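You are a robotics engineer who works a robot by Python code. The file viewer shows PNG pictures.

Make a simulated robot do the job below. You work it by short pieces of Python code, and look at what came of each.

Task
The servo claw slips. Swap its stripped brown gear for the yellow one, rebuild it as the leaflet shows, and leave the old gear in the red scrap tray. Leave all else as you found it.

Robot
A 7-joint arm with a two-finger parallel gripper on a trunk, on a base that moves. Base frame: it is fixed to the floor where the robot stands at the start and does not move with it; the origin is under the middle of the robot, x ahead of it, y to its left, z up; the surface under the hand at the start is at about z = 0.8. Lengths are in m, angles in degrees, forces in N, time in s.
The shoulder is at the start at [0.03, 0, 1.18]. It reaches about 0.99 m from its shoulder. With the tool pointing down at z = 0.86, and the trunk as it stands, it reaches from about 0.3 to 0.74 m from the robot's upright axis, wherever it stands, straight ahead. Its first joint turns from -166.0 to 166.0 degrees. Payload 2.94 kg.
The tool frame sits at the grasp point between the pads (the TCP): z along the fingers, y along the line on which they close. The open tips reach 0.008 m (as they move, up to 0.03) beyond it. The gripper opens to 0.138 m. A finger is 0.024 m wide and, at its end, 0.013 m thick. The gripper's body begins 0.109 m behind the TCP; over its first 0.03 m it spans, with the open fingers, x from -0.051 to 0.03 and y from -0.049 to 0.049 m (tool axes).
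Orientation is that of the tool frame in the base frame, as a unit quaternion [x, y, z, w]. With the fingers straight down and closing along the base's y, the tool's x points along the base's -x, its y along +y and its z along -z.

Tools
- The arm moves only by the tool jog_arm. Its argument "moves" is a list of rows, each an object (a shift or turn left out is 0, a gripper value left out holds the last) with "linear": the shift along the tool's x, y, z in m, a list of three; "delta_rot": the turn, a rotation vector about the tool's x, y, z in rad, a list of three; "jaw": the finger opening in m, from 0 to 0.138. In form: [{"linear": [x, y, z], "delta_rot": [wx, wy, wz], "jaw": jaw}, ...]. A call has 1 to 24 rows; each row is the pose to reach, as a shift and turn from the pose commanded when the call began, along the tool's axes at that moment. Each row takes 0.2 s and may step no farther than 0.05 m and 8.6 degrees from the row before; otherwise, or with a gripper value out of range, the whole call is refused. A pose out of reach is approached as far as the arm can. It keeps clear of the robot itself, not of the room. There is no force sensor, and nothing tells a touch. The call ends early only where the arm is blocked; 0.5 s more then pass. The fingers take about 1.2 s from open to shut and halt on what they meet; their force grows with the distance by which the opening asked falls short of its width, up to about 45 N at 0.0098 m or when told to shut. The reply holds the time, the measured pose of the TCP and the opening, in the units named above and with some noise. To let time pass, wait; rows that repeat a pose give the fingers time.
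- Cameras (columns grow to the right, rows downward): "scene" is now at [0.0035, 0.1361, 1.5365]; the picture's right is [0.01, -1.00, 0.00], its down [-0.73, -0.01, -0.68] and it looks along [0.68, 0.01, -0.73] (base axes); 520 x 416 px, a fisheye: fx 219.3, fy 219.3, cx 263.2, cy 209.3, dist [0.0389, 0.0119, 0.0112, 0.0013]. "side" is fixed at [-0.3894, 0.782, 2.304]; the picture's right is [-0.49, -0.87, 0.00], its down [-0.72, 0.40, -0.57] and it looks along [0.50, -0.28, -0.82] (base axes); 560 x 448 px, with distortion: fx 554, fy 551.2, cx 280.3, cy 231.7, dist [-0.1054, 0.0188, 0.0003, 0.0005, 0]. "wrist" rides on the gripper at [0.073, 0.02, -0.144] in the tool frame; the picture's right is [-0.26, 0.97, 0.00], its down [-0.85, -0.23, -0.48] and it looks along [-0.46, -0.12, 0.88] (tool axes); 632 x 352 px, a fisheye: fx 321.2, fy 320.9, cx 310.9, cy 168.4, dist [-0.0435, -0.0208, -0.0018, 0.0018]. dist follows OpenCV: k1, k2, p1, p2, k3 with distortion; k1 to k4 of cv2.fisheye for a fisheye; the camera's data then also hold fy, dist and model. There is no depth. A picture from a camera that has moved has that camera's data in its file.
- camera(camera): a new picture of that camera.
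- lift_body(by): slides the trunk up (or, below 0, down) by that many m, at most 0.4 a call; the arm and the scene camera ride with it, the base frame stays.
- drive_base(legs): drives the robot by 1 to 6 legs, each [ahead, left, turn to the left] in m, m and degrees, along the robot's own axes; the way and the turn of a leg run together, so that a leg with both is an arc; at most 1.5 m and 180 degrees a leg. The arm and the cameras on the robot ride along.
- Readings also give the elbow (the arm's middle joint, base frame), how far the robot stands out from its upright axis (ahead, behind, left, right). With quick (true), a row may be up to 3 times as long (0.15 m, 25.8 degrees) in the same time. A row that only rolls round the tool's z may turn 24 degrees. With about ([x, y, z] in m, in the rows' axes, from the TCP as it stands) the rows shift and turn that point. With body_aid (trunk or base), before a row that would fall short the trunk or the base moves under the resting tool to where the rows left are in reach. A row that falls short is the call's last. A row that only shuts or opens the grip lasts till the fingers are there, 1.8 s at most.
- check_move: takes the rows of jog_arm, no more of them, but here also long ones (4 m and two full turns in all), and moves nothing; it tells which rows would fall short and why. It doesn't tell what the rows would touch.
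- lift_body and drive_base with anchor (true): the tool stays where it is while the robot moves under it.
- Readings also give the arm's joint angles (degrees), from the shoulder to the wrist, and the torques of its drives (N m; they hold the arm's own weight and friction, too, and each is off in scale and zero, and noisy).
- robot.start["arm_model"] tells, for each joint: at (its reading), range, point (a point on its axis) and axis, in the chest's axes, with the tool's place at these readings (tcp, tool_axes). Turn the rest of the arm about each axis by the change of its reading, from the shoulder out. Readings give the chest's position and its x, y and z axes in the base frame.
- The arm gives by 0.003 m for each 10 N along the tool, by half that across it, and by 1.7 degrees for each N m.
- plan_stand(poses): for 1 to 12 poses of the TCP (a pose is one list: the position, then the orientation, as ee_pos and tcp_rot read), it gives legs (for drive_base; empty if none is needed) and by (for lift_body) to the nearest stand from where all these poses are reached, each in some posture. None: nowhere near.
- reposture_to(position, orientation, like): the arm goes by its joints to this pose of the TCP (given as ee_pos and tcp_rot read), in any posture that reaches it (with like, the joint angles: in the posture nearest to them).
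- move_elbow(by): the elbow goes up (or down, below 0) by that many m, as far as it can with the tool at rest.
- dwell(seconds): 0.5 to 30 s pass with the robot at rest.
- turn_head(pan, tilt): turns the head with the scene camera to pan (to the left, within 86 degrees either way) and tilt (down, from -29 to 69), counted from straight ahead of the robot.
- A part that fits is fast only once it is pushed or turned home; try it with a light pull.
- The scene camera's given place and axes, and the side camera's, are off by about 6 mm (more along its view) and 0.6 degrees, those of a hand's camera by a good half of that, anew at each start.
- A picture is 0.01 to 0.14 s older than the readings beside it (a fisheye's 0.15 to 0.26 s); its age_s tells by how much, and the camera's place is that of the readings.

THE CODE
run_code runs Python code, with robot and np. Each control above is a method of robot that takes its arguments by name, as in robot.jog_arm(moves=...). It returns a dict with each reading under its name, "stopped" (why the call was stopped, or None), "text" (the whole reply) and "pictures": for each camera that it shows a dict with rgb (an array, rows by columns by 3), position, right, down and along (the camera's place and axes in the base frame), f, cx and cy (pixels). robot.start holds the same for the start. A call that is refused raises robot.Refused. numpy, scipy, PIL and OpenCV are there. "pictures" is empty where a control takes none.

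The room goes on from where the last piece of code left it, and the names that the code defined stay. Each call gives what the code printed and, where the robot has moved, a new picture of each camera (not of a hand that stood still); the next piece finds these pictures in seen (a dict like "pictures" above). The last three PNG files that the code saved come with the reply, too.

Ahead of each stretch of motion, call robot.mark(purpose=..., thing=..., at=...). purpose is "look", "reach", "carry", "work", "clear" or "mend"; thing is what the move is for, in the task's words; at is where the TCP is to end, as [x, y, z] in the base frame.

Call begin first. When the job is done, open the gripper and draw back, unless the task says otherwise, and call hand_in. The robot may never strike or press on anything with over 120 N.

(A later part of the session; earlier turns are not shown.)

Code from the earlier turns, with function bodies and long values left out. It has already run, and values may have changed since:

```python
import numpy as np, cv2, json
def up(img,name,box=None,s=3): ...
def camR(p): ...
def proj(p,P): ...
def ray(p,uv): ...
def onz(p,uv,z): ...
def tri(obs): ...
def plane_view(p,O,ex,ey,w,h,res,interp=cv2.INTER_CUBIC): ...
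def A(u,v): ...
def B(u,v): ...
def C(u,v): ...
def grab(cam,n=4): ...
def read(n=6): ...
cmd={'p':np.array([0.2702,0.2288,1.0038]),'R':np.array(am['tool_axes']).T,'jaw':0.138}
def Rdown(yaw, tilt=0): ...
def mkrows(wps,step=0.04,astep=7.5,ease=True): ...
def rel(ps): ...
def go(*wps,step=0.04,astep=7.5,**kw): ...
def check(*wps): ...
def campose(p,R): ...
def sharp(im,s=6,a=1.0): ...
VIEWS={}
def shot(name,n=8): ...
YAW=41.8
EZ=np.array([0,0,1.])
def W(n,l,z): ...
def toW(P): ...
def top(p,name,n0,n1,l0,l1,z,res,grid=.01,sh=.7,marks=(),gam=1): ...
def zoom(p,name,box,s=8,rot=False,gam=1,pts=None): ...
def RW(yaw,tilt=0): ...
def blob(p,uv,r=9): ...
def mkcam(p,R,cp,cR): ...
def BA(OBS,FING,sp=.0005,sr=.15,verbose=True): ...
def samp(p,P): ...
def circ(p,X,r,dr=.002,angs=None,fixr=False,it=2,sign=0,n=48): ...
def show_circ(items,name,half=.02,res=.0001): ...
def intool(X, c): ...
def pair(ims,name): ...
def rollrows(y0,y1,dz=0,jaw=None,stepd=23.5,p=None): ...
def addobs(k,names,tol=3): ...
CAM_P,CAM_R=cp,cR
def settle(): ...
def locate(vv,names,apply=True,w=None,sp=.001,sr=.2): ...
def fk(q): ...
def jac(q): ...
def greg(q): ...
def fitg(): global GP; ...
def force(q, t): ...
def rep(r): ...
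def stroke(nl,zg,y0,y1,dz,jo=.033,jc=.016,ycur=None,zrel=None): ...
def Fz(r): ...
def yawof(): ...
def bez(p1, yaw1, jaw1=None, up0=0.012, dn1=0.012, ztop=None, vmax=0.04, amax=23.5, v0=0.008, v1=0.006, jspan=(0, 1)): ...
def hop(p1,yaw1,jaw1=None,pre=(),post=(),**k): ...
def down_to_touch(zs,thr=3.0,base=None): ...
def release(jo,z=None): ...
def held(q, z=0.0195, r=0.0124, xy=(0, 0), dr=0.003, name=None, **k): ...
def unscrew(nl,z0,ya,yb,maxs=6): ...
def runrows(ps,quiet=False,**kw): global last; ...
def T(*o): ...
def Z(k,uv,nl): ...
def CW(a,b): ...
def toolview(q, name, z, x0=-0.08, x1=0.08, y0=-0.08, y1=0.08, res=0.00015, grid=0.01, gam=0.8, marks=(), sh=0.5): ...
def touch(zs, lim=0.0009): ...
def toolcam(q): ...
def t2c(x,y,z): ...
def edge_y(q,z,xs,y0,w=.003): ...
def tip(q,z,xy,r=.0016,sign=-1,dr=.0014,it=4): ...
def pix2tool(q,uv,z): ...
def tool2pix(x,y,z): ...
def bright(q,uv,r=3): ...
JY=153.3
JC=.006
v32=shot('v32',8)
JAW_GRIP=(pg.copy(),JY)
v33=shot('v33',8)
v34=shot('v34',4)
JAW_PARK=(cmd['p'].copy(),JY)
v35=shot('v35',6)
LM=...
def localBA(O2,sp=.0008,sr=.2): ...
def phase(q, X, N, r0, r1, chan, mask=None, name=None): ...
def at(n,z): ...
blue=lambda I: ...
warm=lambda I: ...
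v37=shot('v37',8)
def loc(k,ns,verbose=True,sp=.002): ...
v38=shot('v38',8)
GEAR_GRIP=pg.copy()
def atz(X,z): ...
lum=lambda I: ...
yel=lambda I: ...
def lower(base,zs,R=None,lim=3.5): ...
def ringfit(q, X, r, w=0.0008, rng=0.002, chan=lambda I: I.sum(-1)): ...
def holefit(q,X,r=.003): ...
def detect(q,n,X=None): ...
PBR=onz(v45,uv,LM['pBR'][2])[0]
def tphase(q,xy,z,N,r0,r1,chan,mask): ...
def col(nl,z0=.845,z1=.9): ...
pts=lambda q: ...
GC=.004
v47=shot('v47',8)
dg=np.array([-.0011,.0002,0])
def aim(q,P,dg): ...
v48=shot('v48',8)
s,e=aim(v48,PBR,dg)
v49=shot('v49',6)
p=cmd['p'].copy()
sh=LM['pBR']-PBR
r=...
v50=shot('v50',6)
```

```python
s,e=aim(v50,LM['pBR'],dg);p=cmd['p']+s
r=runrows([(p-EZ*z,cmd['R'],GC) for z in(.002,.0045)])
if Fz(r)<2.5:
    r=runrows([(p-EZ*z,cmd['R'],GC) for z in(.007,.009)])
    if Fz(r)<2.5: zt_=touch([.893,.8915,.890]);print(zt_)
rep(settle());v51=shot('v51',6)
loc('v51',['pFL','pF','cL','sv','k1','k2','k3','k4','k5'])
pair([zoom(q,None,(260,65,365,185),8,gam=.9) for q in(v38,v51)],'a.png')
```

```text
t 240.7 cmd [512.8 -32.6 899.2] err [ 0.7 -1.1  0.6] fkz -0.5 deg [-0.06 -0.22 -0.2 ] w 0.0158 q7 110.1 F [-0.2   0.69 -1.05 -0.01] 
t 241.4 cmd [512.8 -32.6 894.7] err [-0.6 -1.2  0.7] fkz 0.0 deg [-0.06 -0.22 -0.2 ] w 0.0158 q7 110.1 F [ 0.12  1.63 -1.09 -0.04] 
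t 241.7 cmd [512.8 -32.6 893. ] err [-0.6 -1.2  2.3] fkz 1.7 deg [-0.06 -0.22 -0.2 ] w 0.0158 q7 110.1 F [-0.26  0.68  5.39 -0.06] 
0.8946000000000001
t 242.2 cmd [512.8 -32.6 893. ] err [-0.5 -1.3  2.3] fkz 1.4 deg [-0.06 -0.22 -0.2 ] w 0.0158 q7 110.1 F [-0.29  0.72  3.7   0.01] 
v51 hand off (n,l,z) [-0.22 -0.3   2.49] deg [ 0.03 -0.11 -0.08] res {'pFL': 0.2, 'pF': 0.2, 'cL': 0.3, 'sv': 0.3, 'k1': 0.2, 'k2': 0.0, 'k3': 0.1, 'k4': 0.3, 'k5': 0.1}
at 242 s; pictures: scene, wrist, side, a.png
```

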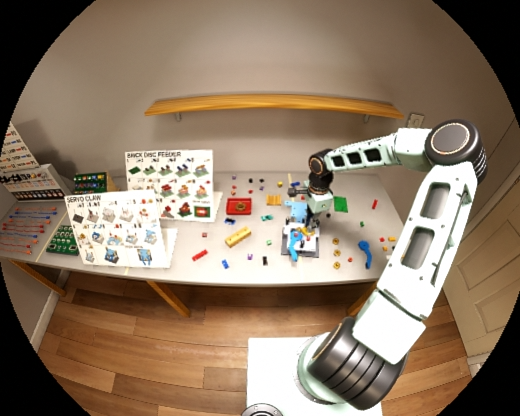

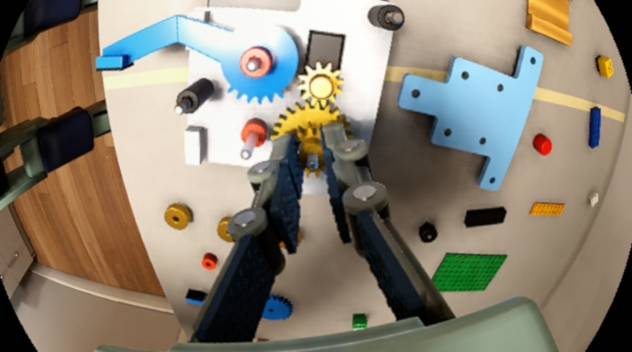

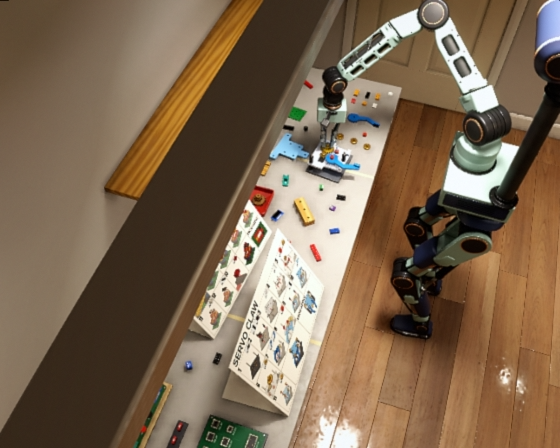

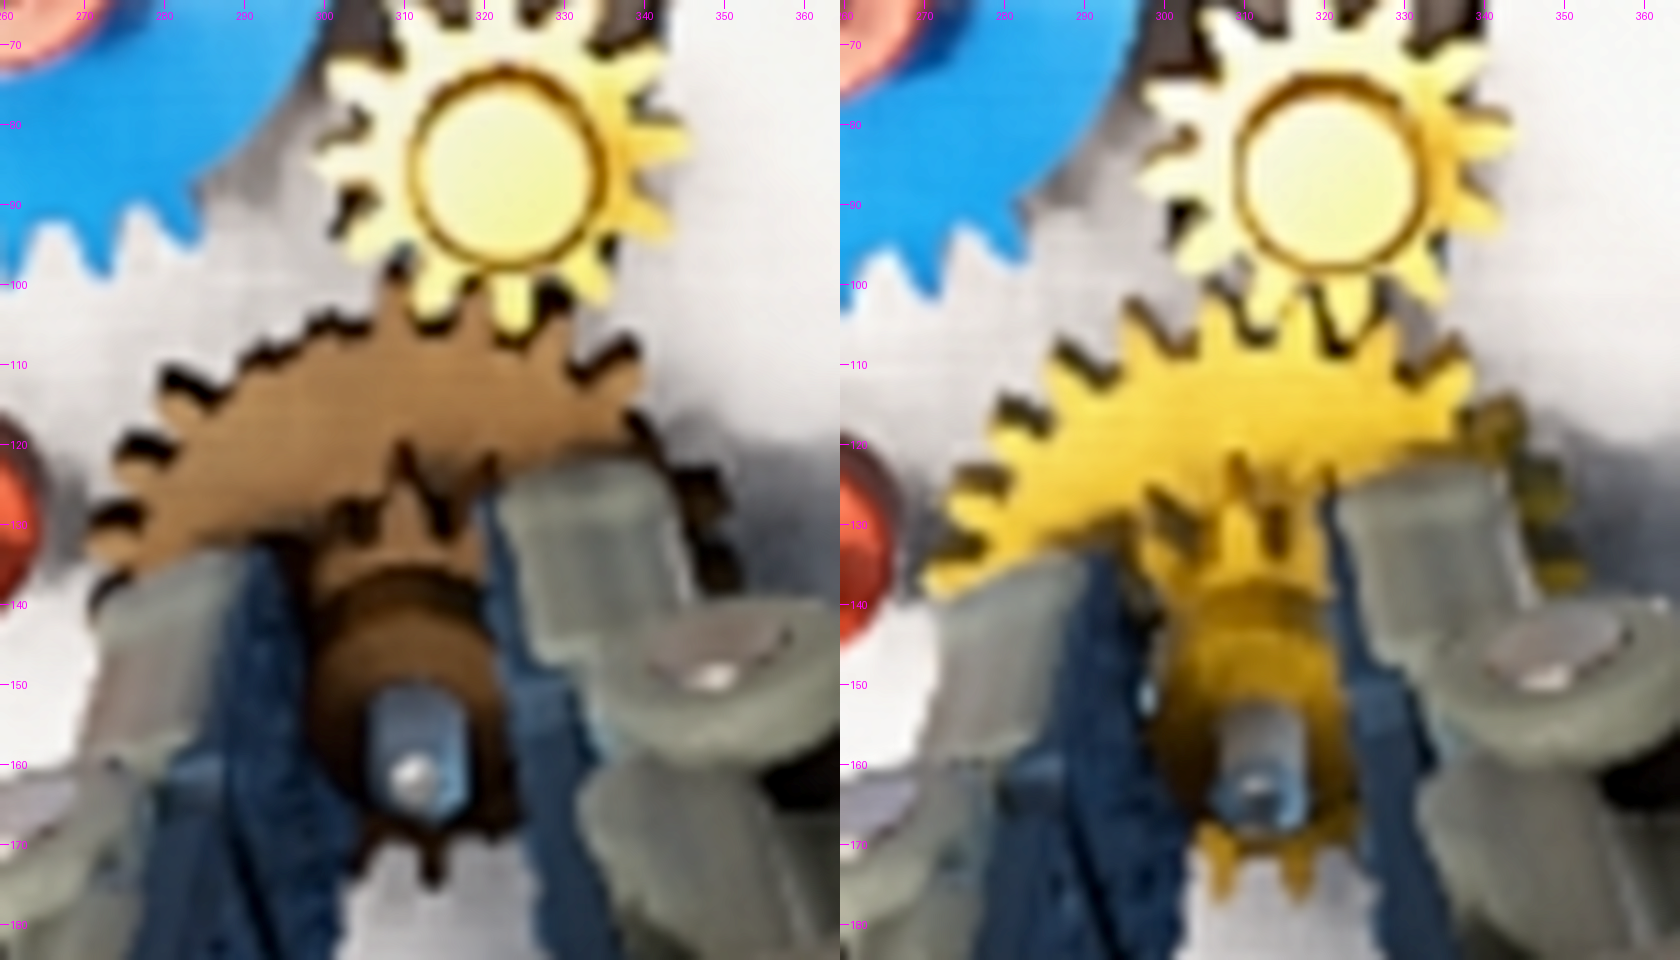

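```python
robot.mark(purpose='clear',thing='yellow gear',at=list(cmd['p']+EZ*.03))
release(.028,.8948)
v52=shot('v52',8)
loc('v52',['pFL','pF','cL','sv','k1','k2','k3','k4','k5'])
hub=circ(v52,at('pBR',.875),.008,.0015,it=4,fixr=True)[0];print('hub',toW(hub)*1e3,'FR',toW(onz(v52,detect(v52,'pFR'),.8845))*1e3)
print('wheel',phase(v52,atz(hub,.8535),24,.023,.025,yel,(100,160)),'pinion',phase(v52,atz(hub,.865),12,.011,.013,lum,(50,170)),'Ljaw',phase(v52,at('pFL',.865),24,.023,.025,blue,(-140,-60)))
pair([top(q,None,.45,.55,-.07,.04,.865,.00015,.01,gam=.9) for q in(v37,v52)],'a.png')
pj=JAW_PARK[0].copy()
robot.mark(purpose='reach',thing='right blue jaw',at=list(pj))
hop(pj+EZ*.0003,JY,.028,up0=.03,dn1=.03,ztop=.945,v1=.004)
rep(settle());v53=shot('v53',8)
edge_y(v53,.0203,np.linspace(-.034,.014,9),.008);edge_y(v53,.0203,np.linspace(-.014,.013,7),-.0077)
for q in(v33,v34,v35,v53): held(q,.0205,.0032,xy=(.0572,-.0315),dr=.0015,sign=1,fixr=True)
pair([toolview(q,None,.0203,-.05,.10,-.07,.04,res=.00017) for q in(v34,v53)],'b.png')
```

```text
t 243.1 cmd [512.8 -32.6 894.8] err [-0.9 -1.2  0.6] fkz -0.6 deg [-0.17 -0.19 -0.2 ] w 0.0275 q7 110.1 F [ 0.06  0.42 -0.46  0.03] 
v52 hand off (n,l,z) [-0.22 -1.52 -0.24] deg [ 0.02 -0.06 -0.08] res {'pFL': 0.1, 'pF': 0.3, 'cL': 0.5, 'sv': 0.8, 'k1': 0.1, 'k2': 0.1, 'k3': 0.0, 'k4': 0.2, 'k5': 0.1}
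hub [512.7387 -34.5475 875.    ] FR [[477.6516 -29.9747 884.5   ]]
wheel (np.float64(9.49), np.float64(0.98)) pinion (np.float64(10.24), np.float64(0.92)) Ljaw (np.float64(1.66), np.float64(0.96))
t 246.8 cmd [ 454.7 -163.4  936.5] err [-0.1 -1.3 -0. ] fkz 0.3 deg [ 0.    0.   -0.07] w 0.0275 q7 -16.4 F [ 0.05  0.38  0.29 -0.02] 
t 250.1 cmd [ 405.  -275.   829.5] err [-0.7 -1.6  0.8] fkz -0.9 deg [-0.03  0.23 -0.17] w 0.0275 q7 -133.7 F [0.36 0.37 0.02 0.01] 
t 250.6 cmd [ 405.  -275.   829.5] err [-0.7 -1.5  1.1] fkz -0.9 deg [-0.03  0.23 -0.17] w 0.0275 q7 -133.6 F [ 0.63  0.36 -0.9  -0.01] 
y0 7.43 slope -2.29 deg [8.8 8.6 8.8 7.9 7.5 7.4 7.3 7.1 7.2]
y0 -7.52 slope 1.80 deg [-8.2 -8.  -7.2 -7.3 -7.3 -7.4 -7.3]
tool x,y mm 56.46 -31.62 r 3.2 fit 0.31
tool x,y mm 57.15 -32.71 r 3.2 fit 0.3
tool x,y mm 58.05 -30.47 r 3.2 fit 0.37
tool x,y mm 56.66 -30.5 r 3.2 fit 0.48
at 251 s; pictures: scene, wrist, side, a.png, b.png
```

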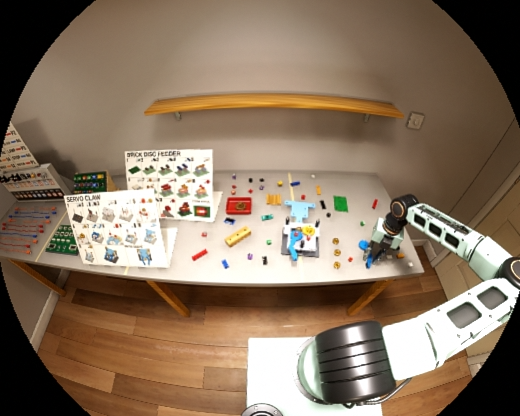

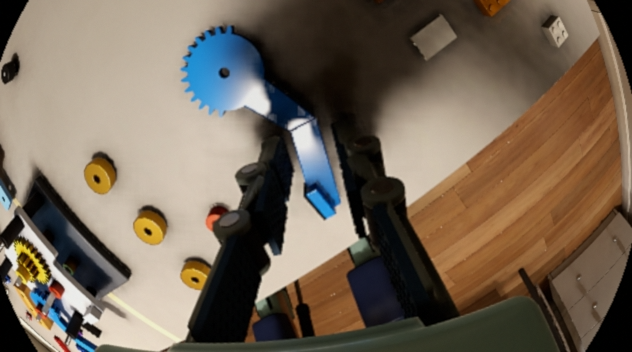

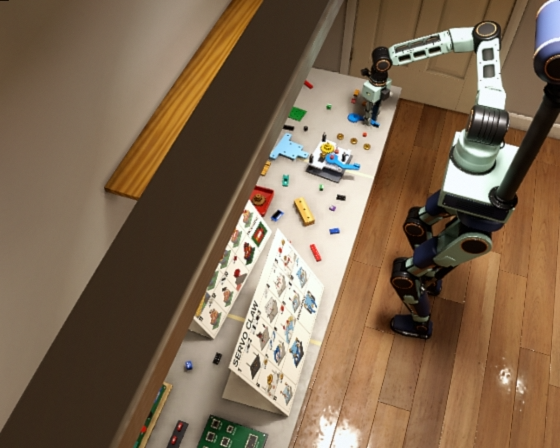

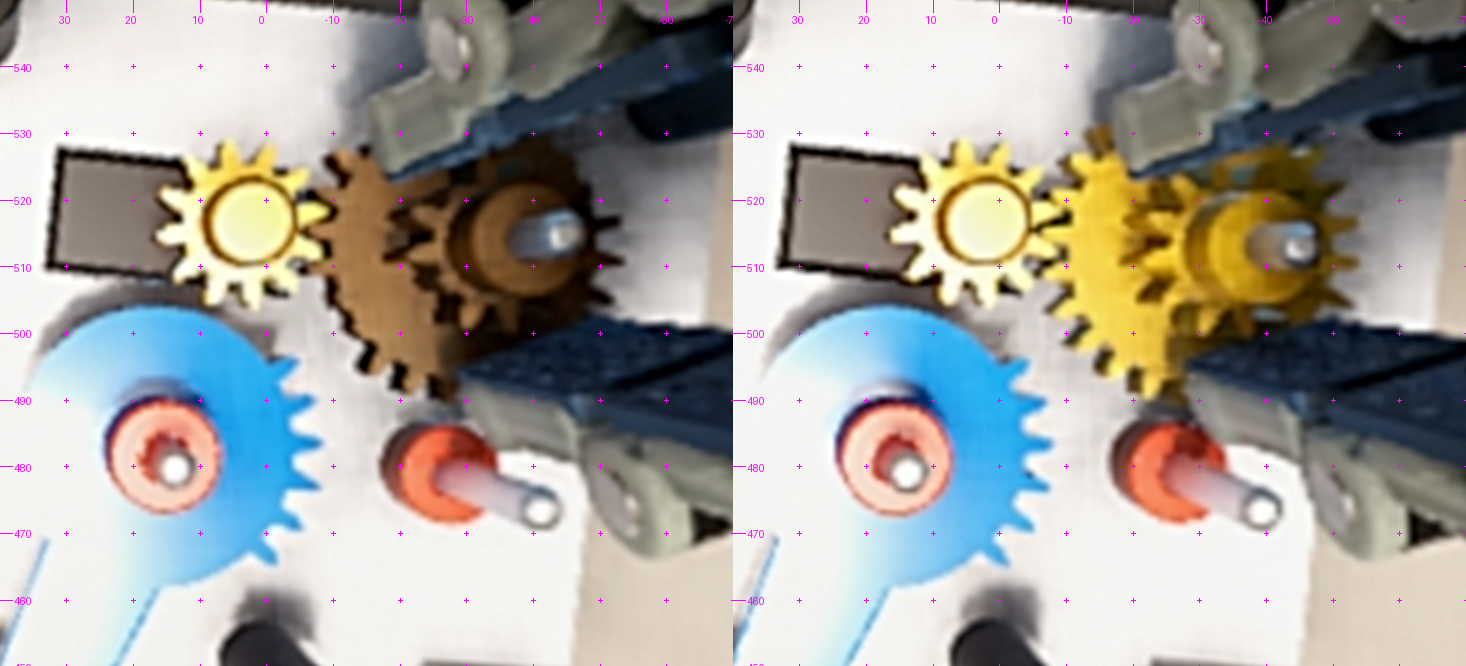

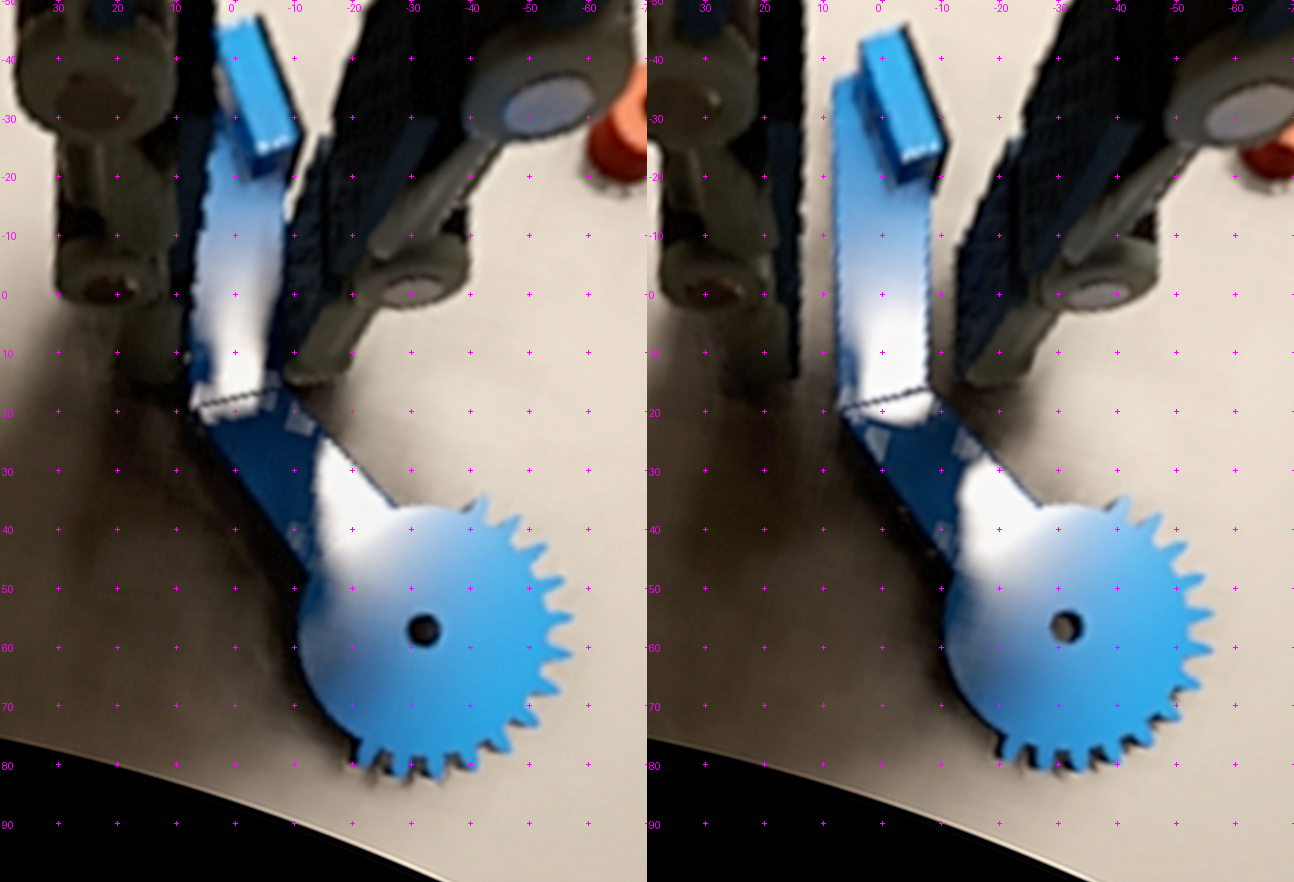

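```python
pg=cmd['p'].copy();pg[2]=.8287;Rg=RW(JY)
runrows([(cmd['p'],Rg,.021),(pg,Rg,.018),(pg,Rg,JC)])
v54=shot('v54',6)
ph=JAW_GRIP[0]+EZ*.033
robot.mark(purpose='carry',thing='right blue jaw',at=list(JAW_GRIP[0]))
rows=bez(ph,JY,up0=.05,dn1=.008,ztop=.94,v1=.003)
print(np.round([list(toW(p)*1e3) for p,R,j in rows]).tolist())
hop(ph,JY,up0=.05,dn1=.008,ztop=.94,v1=.003)
rep(settle());v55=shot('v55',8)
pair([toolview(q,None,.0205,.02,.11,-.09,.0,res=.0001) for q in(v33,v55)],'a.png')
for k in('v32','v33','v55'): loc(k,['pFL','pF','cL','sv'])
```

```text
t 252.0 cmd [ 405.  -275.   828.7] err [-0.7 -1.5  1.9] fkz -0.1 deg [-0.03  0.23 -0.17] w 0.017 q7 -133.6 F [ 0.67  0.07  0.14 -0.03] 
[[405.0, -275.0, 843.0], [405.0, -275.0, 870.0], [405.0, -262.0, 904.0], [406.0, -229.0, 921.0], [407.0, -192.0, 930.0], [408.0, -155.0, 935.0], [408.0, -117.0, 937.0], [409.0, -79.0, 936.0], [410.0, -50.0, 933.0], [410.0, -34.0, 926.0], [410.0, -34.0, 918.0]]
t 254.8 cmd [410.3 -33.5 918.3] err [ 0.2 -2.  -0.6] fkz -0.4 deg [-0.03  0.23 -0.17] w 0.017 q7 -97.0 F [ 0.68  0.29 -0.84 -0.09] 
t 255.3 cmd [410.3 -33.5 918.3] err [ 0.2 -2.2 -0.5] fkz -0.4 deg [-0.03  0.23 -0.17] w 0.017 q7 -97.0 F [ 0.32  0.23 -0.47 -0.02] 
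v32 hand off (n,l,z) [1.79 0.05 0.43] deg [ 0.03 -0.    0.14] res {'pFL': 0.0, 'pF': 0.2, 'cL': 0.4, 'sv': 0.1}
v33 hand off (n,l,z) [ 1.68 -0.7  -0.8 ] deg [-0.01  0.01  0.07] res {'pFL': 0.1, 'pF': 0.1, 'cL': 0.1, 'sv': 0.1}
v55 hand off (n,l,z) [ 1.87 -1.25 -1.  ] deg [-0.02 -0.   -0.07] res {'pFL': 0.2, 'pF': 0.2, 'cL': 0.3, 'sv': 0.2}
at 255 s; pictures: scene, wrist, side, a.png
```

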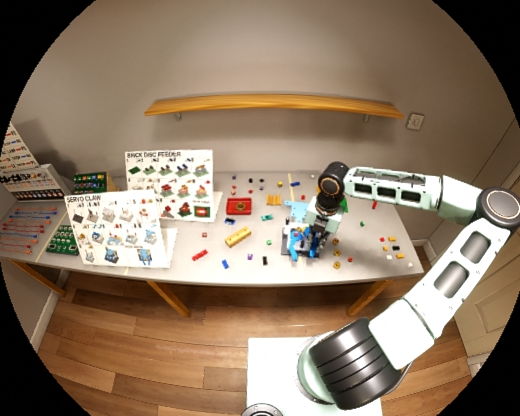

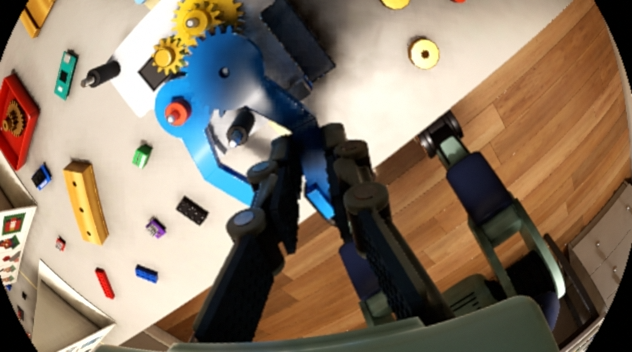

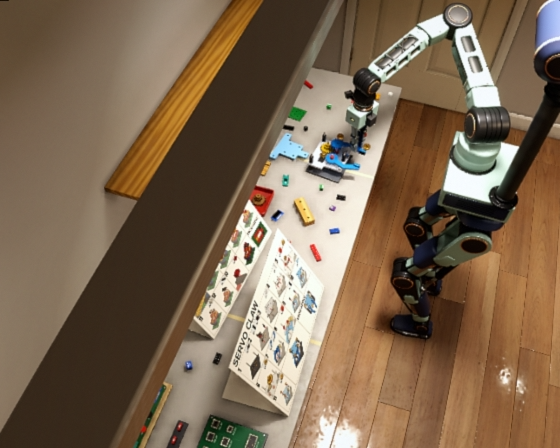

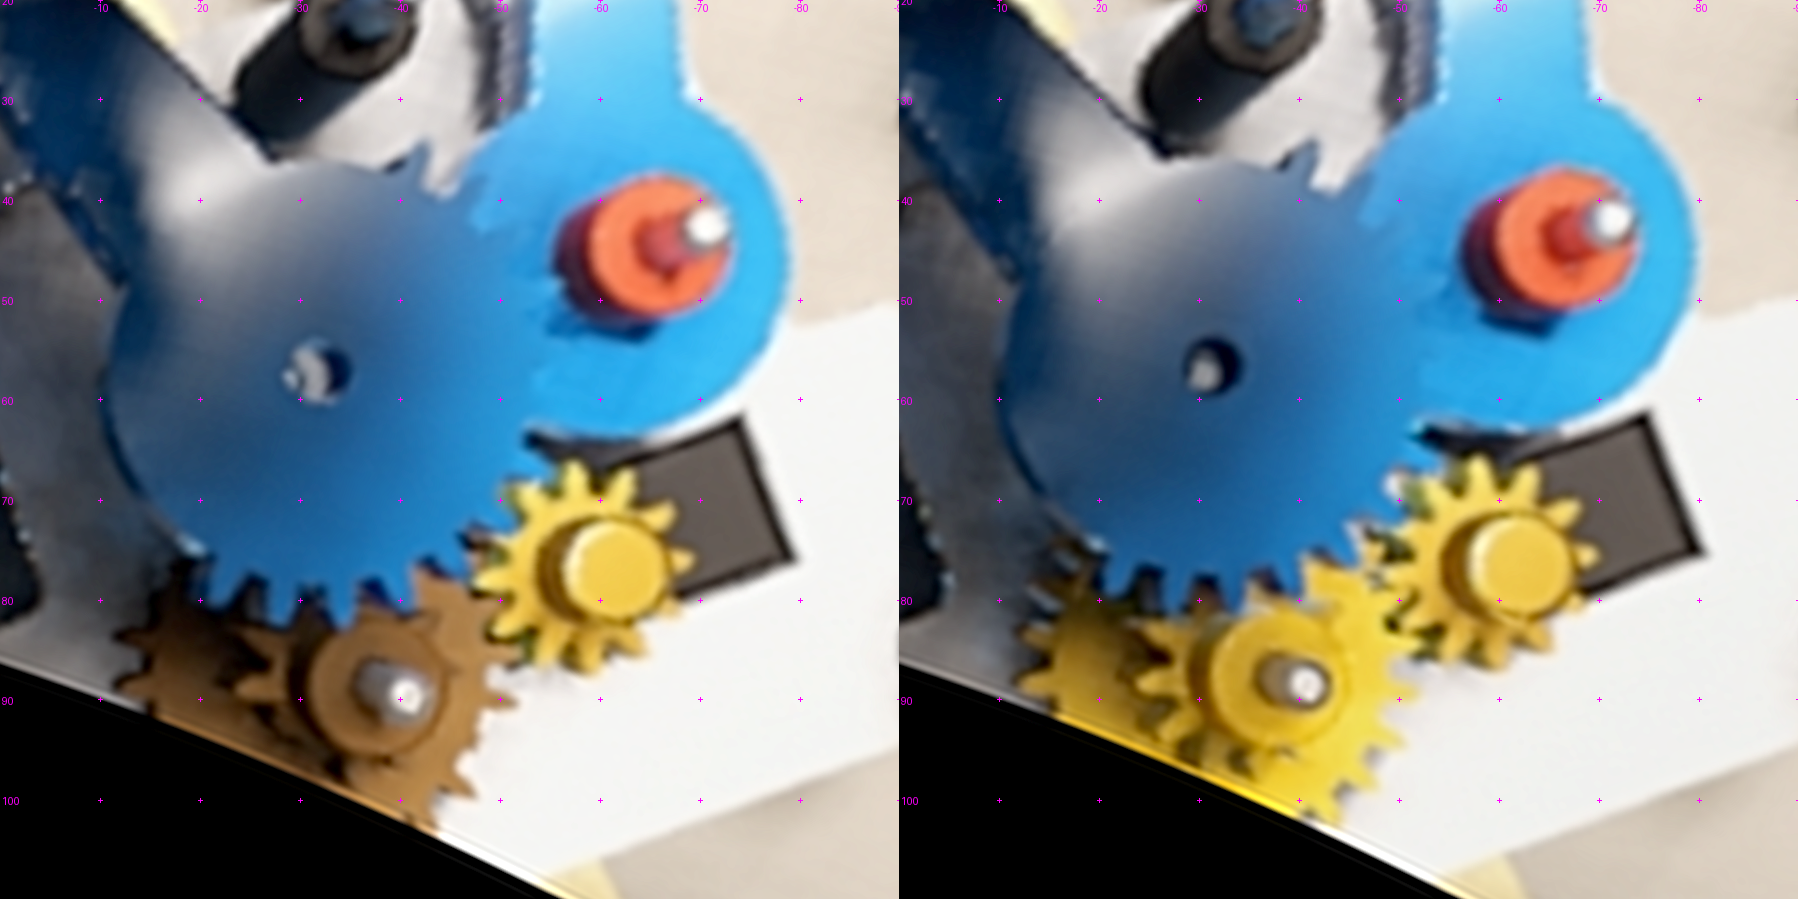

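```python
def gearfit(q,xy,z,N,r0,r1,chan,mask,rng=.0015):
    c=toolcam(q);a=np.radians(np.arange(mask[0],mask[1],.75))
    def prof(x):
        rr=np.linspace(r0,r1,40)*x[2];P=np.stack([-(x[0]+rr[None]*np.cos(a)[:,None]),x[1]+rr[None]*np.sin(a)[:,None],np.full((len(a),40),-z)],-1)
        return chan(samp(c,P).reshape(-1,3)).reshape(len(a),40)
    return prof,a
def jawedge(q,z=.0205):
    # outline radius of the blue disc against the table
    c=toolcam(q);a=np.radians(np.arange(-150,-5,.5));rr=np.linspace(.018,.030,121);x0=np.array([.0568,-.0315])
    P=np.stack([-(x0[0]+rr[None]*np.cos(a)[:,None]),x0[1]+rr[None]*np.sin(a)[:,None],np.full((len(a),121),-z)],-1);I=samp(c,P)
    b=I[...,2]-I[...,0];m=np.clip((b+20)/(np.median(b[:,:8],1)[:,None]+20),0,1);R_=.018+m.sum(1)*.0001
    M=np.stack([np.ones_like(a),np.cos(a),np.sin(a),np.cos(24*a),np.sin(24*a)],1);k=np.linalg.lstsq(M,R_,rcond=None)[0]
    ph=[np.degrees(np.angle(((R_-M[:,:3]@k[:3])[s]*np.exp(24j*a[s])).mean()))/24%15 for s in(slice(0,120),slice(170,290))]
    return np.round(ph,2),(k[:3]*1e3).round(2)
for k in('v34','v54'):
    q=VIEWS[k];print(k,jawedge(q));held(q,.0205,.0029,xy=(.0568,-.0315),dr=.0012,sign=1);held(q,.0205,.0215,xy=(.0568,-.0315),dr=.002,angs=np.r_[np.arange(-8,12,2),np.arange(100,150,4)]-YAW,fixr=True)
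pair([toolview(q,None,.0205,-.05,.09,-.065,.015,res=.00011) for q in(v34,v54)],'a.png')
print('pin FR in tool',intool(LM['pFR'],v55)*1e3)
```

```text
v34 (array([10.96,  9.39]), array([23.2 ,  0.47,  0.06]))
tool x,y mm 57.13 -32.18 r 2.54 fit 0.05
tool x,y mm 57.24 -32.0 r 21.5 fit 0.1
v54 (array([8.58, 9.08]), array([22.69, -0.11,  0.52]))
tool x,y mm 56.57 -31.13 r 2.57 fit 0.08
tool x,y mm 56.96 -31.98 r 21.5 fit 0.16
pin FR in tool [ 56.2096 -33.9421  32.7781]
at 255 s; pictures: a.png
```

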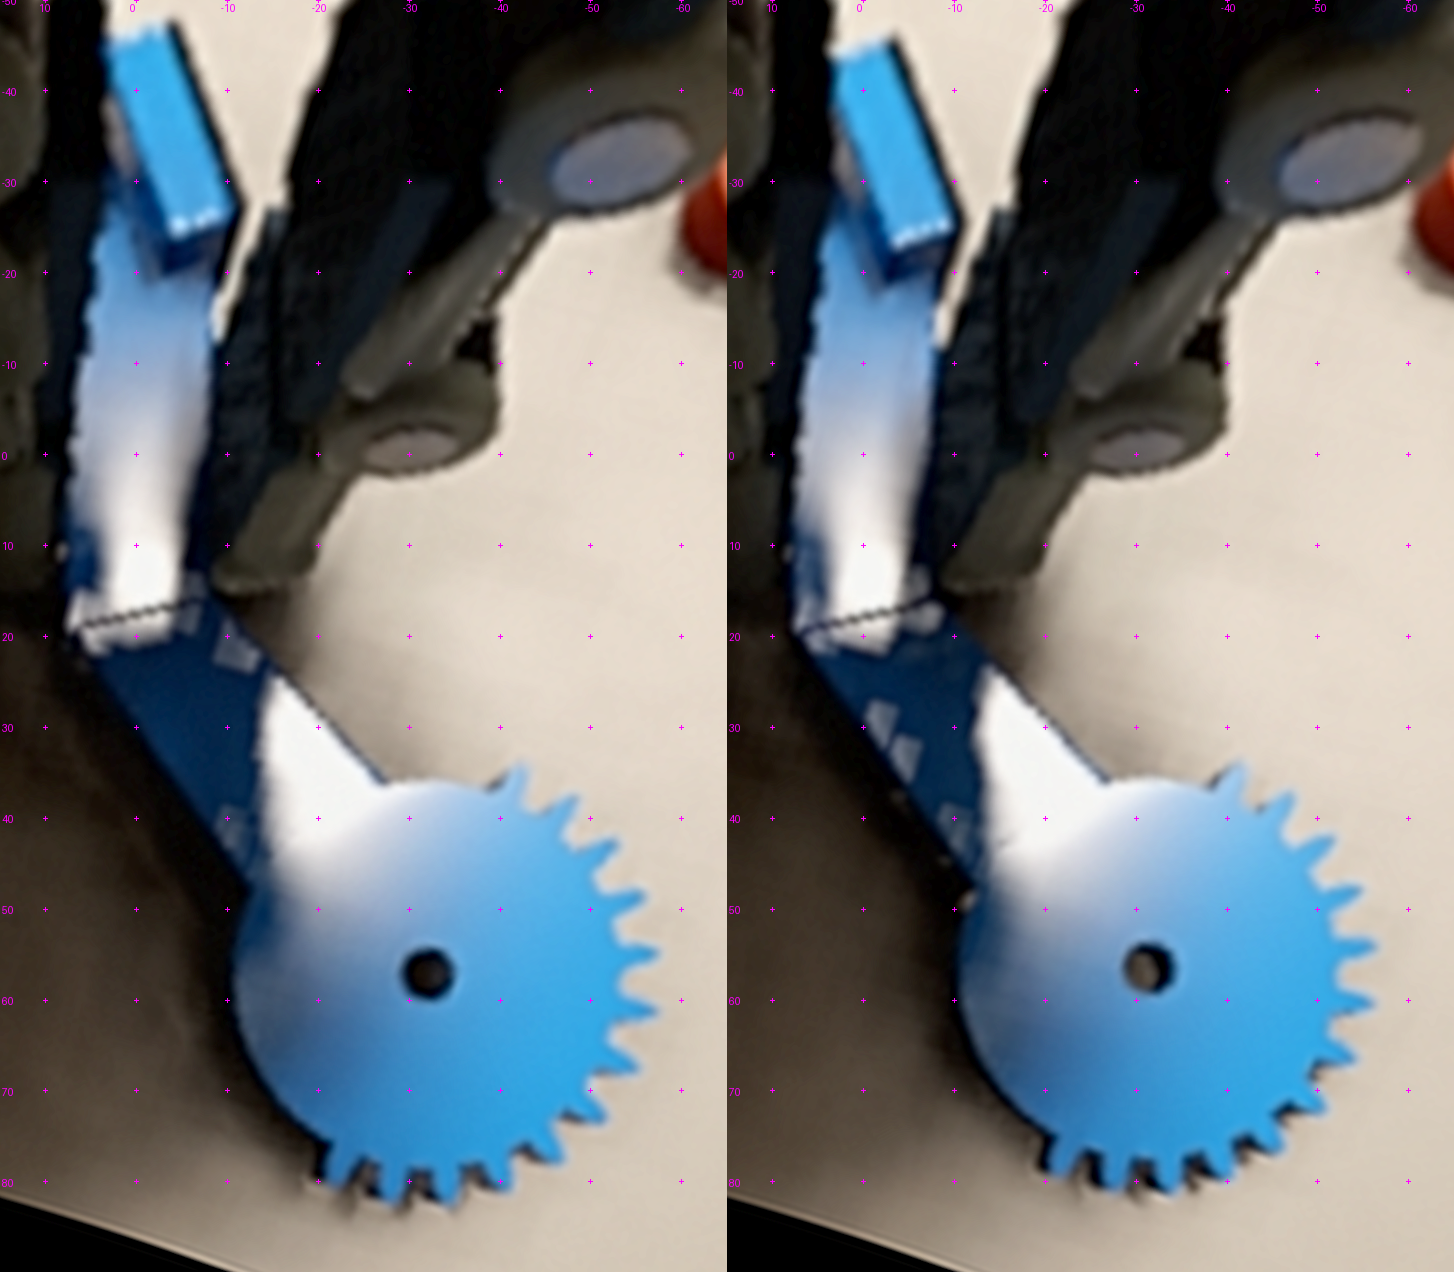

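```python
dj=np.array([.0564,-.0318,0])
s,e=aim(v55,LM['pFR'],dj);p=cmd['p']+s-EZ*.001
runrows([(p,cmd['R'],JC)]*3)
v56=shot('v56',8);loc('v56',['pFL','pF','cL','sv']);X=intool(LM['pFR'],v56);print(X*1e3)
pair([toolview(v56,None,z,.042,.072,-.047,-.017,res=.00005,grid=.005,marks=m) for z,m in((.0225,[(dj[0],dj[1],.003)]),(X[2],[(X[0],X[1],.0018),(dj[0],dj[1],.0002)]))],'a.png')
```

```text
t 256.0 cmd [411.1 -31.5 917.3] err [-0.7 -2.2  0.8] fkz 0.9 deg [-0.03  0.23 -0.17] w 0.017 q7 -96.7 F [ 0.08  0.06  0.06 -0.09] 
v56 hand off (n,l,z) [ 1.01 -0.8  -0.53] deg [-0.03  0.   -0.22] res {'pFL': 0.2, 'pF': 0.3, 'cL': 0.5, 'sv': 0.2}
[ 57.2911 -31.9358  32.2461]
at 256 s; pictures: scene, wrist, side, a.png
```

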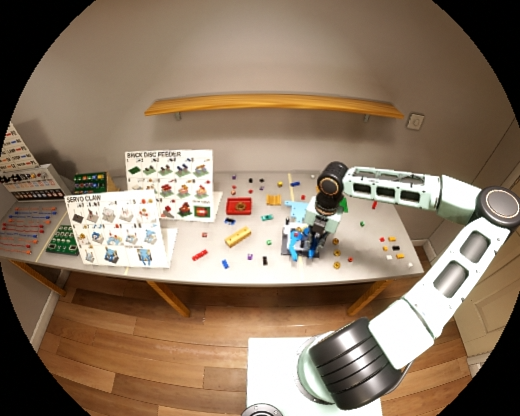

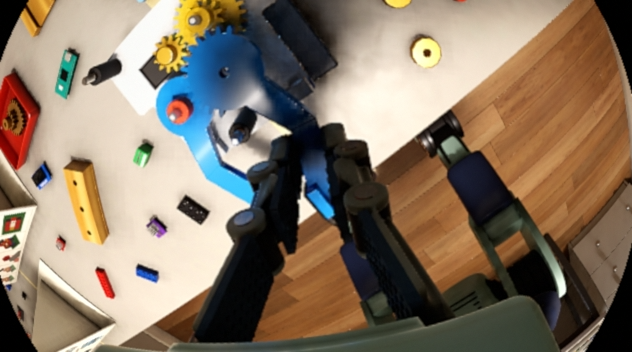

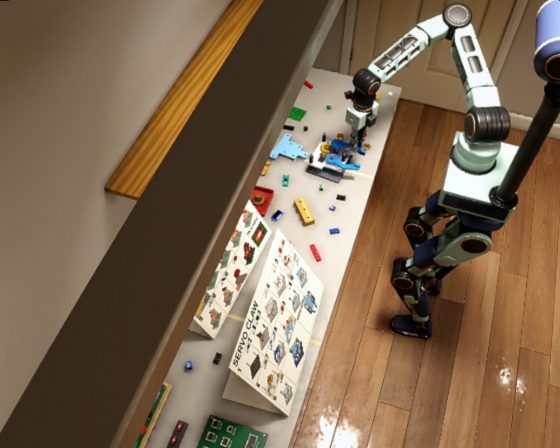

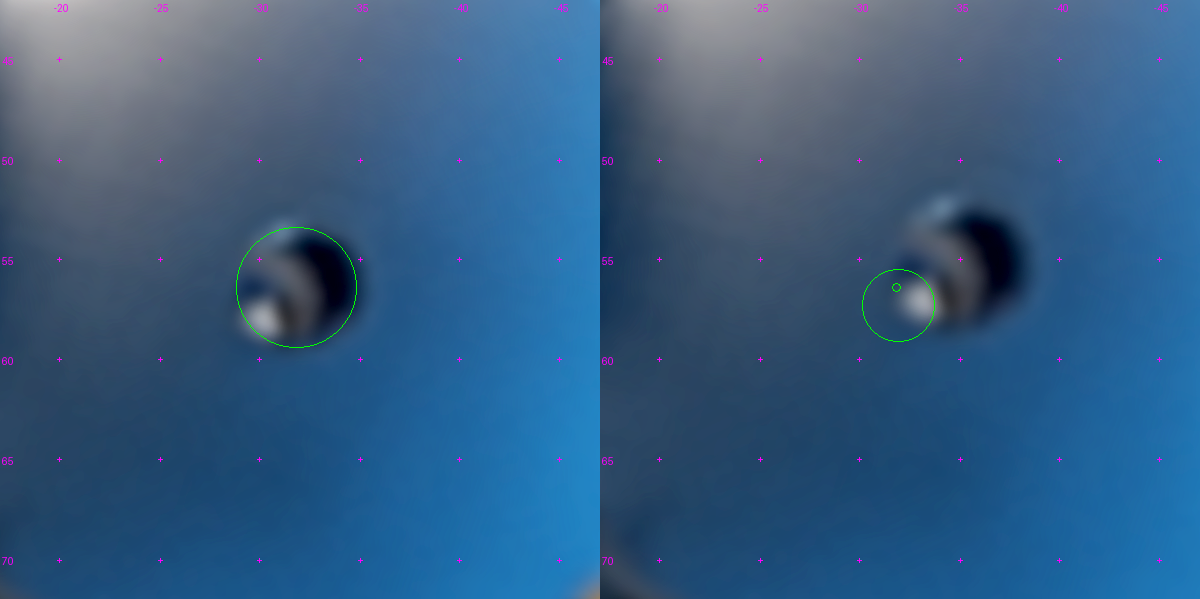

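```python
p=cmd['p']+cmd['R']@np.array([.0007,-.0002,0])
robot.mark(purpose='work',thing='right blue jaw (onto its pin)',at=list(JAW_GRIP[0]))
runrows([(p-EZ*z,cmd['R'],JC) for z in(.0005,.0025,.005,.005,.005)])
v57=shot('v57',8);loc('v57',['pFL','pF','cL','sv']);X=intool(LM['pFR'],v57);print(X*1e3)
pair([toolview(v57,None,z,.042,.072,-.047,-.017,res=.00005,grid=.005,marks=m) for z,m in((.0225,[(dj[0],dj[1],.003)]),(X[2],[(X[0],X[1],.0018),(dj[0],dj[1],.0002)]))],'a.png')
```

```text
t 257.1 cmd [411.8 -31.7 912.3] err [-0.2 -2.3  0.8] fkz 1.4 deg [-0.03  0.23 -0.17] w 0.017 q7 -96.6 F [ 0.15  0.02 -0.89 -0.  ] 
v57 hand off (n,l,z) [ 1.84 -1.08 -0.03] deg [-0.01 -0.01 -0.17] res {'pFL': 0.2, 'pF': 0.2, 'cL': 0.2, 'sv': 0.2}
[ 55.7414 -31.5581  27.7738]
at 257 s; pictures: scene, wrist, side, a.png
```

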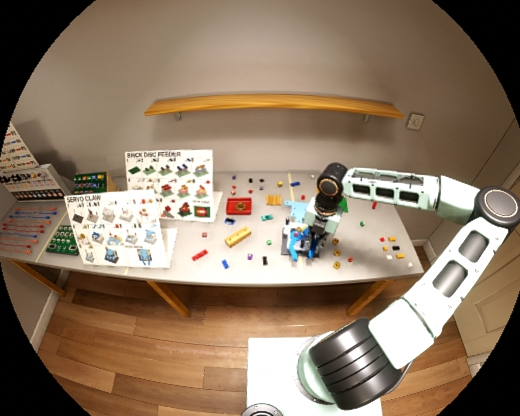

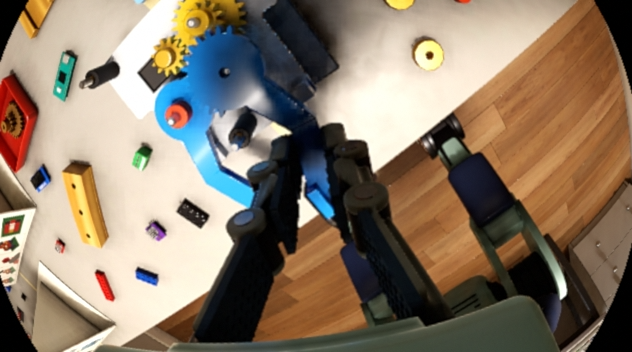

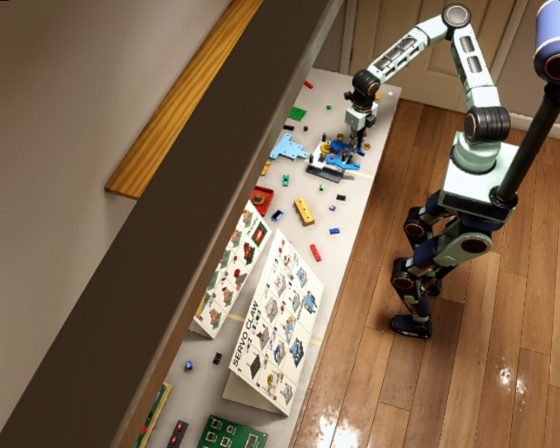

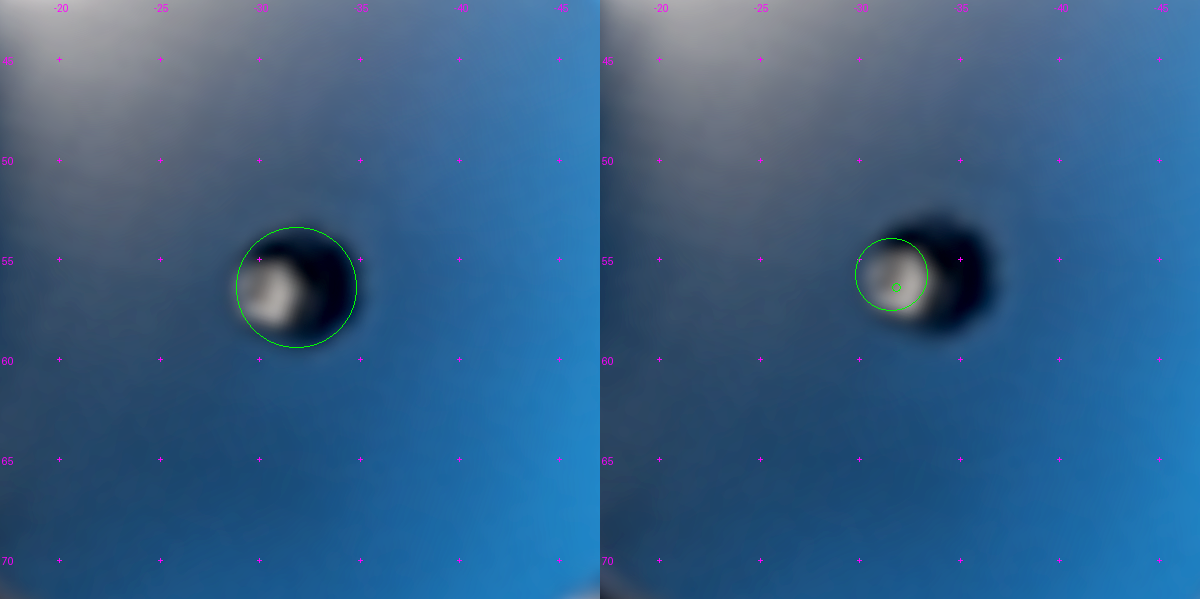

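```python
def fromtool(x,q): return q['position']+camR(q).T@(CAM_R@(np.array(x)-CAM_P))
HJ=fromtool([.0571,-.0321,.0205],v32);print('seated hole',toW(HJ)*1e3)
s,e=aim(v57,HJ,dj);print(e*1e3);p=cmd['p'].copy()
r=runrows([(p-EZ*z+s*f,cmd['R'],JC) for z,f in((.002,.3),(.0045,1),(.008,1))])
if Fz(r)<2.5: r=runrows([(p-EZ*z+s,cmd['R'],JC) for z in(.012,.0155,.0155,.0155)])
v58=shot('v58',8);loc('v58',['pFL','pF','cL','sv']);print(intool(HJ,v58)*1e3)
pair([toolview(q,None,.0225,.025,.105,-.085,-.005,res=.0001) for q in(v32,v58)],'a.png')
for k in('v32','v58'):
    q=VIEWS[k];print(k,'Ljaw arm');top(q,None,.42,.5,0,.05,.865,.0002)
```

```text
seated hole [477.4915 -30.297  865.2497]
[-0.5326  0.7312  0.    ]
t 258.1 cmd [411.  -32.1 904.3] err [-0.9 -0.7  0.7] fkz 1.2 deg [-0.03  0.23 -0.17] w 0.017 q7 -96.1 F [-0.41 -0.03  1.24 -0.  ] 
t 259.0 cmd [411.  -32.1 896.8] err [ 1.1 -1.4  2. ] fkz 0.7 deg [-0.03  0.23 -0.17] w 0.017 q7 -95.8 F [ 0.39  0.21 -0.73 -0.03] 
v58 hand off (n,l,z) [ 1.8  -0.68 -0.35] deg [-0.02  0.   -0.25] res {'pFL': 0.2, 'pF': 0.2, 'cL': 0.3, 'sv': 0.1}
[ 56.5769 -31.5523  31.1811]
v32 Ljaw arm
v58 Ljaw arm
at 259 s; pictures: scene, wrist, side, a.png
```

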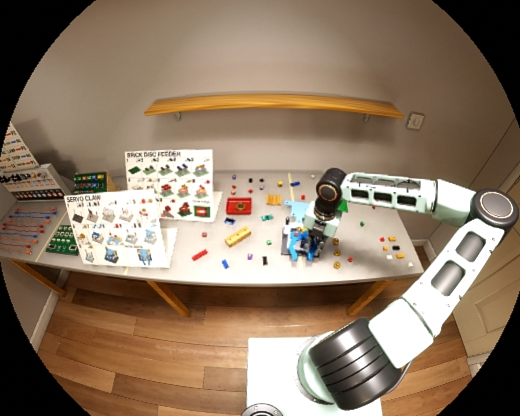

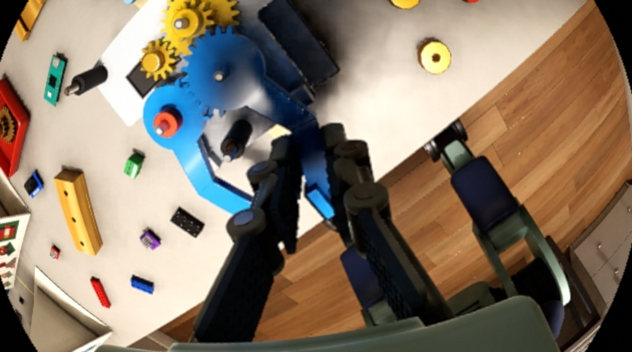

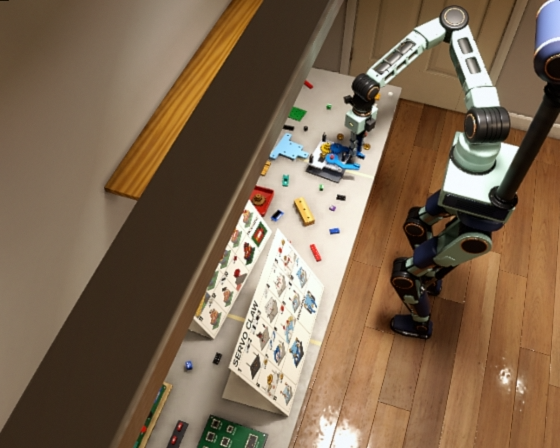

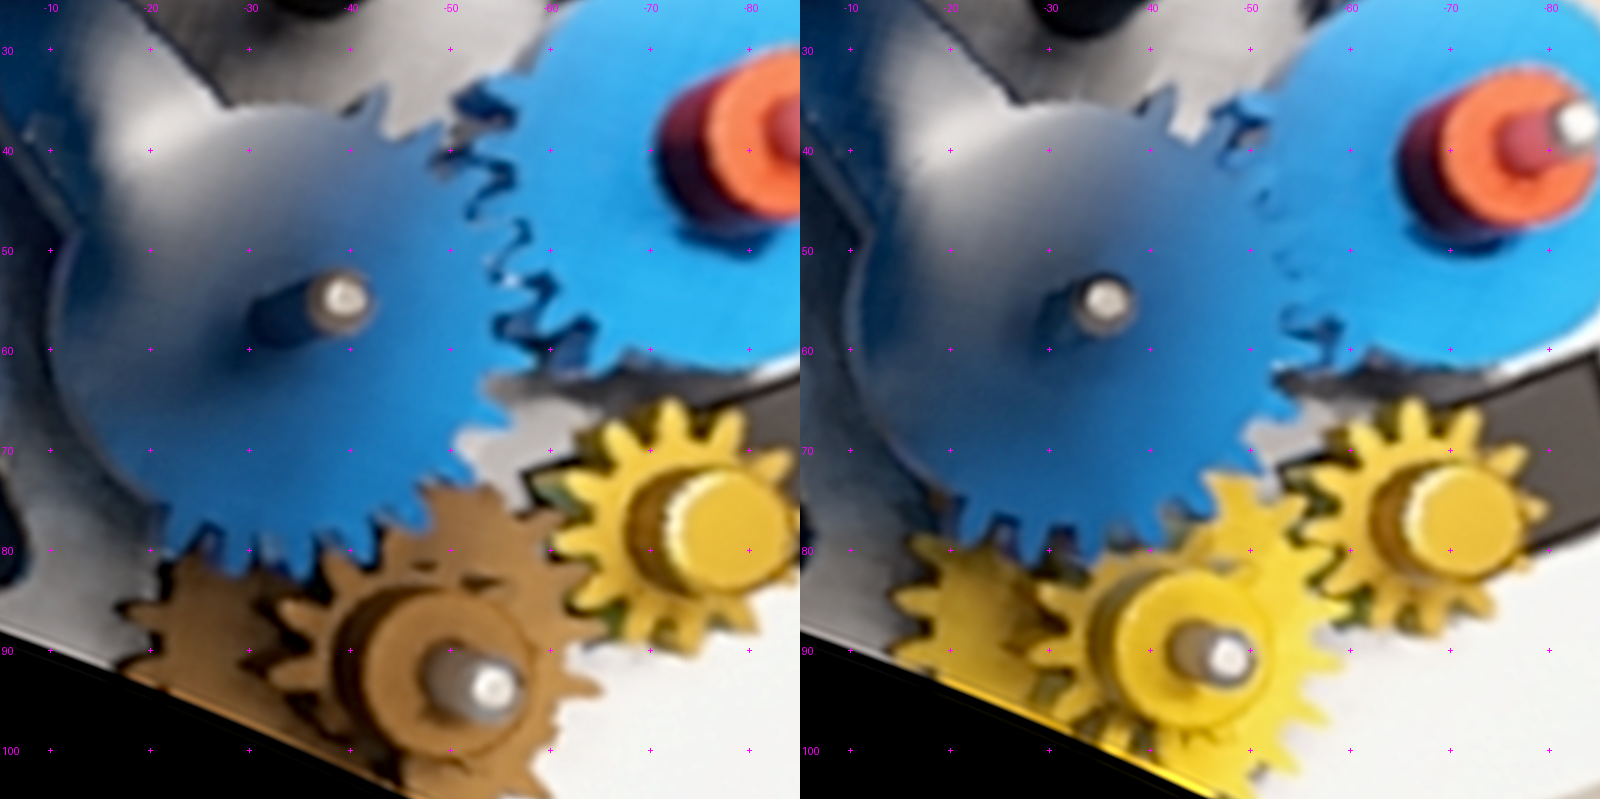

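```python
p=cmd['p']+cmd['R']@np.array([.0001,.0002,0])
r=runrows([(p-EZ*z,cmd['R'],JC) for z in(.0015,.0032,.0032)])
v59=shot('v59',6);loc('v59',['pFL','pF','cL','sv'])
for q in(v58,v59): print(pix2tool(q,bright(q,tool2pix(.055,-.0355,.0225),4),.0225)*1e3)
pair([toolview(q,None,.0225,.025,.105,-.085,-.005,res=.0001) for q in(v58,v59)],'a.png')
```

```text
t 259.7 cmd [411.  -32.3 893.6] err [-0.3 -1.7  0.7] fkz 0.5 deg [-0.03  0.23 -0.17] w 0.017 q7 -95.7 F [ 0.24  0.1   1.14 -0.  ] 
v59 hand off (n,l,z) [ 1.7  -1.37  0.24] deg [ 0.01 -0.01 -0.13] res {'pFL': 0.1, 'pF': 0.2, 'cL': 0.3, 'sv': 0.1}
[ 55.0026 -35.4257]
[ 54.5443 -36.047 ]
at 260 s; pictures: scene, wrist, side, a.png
```

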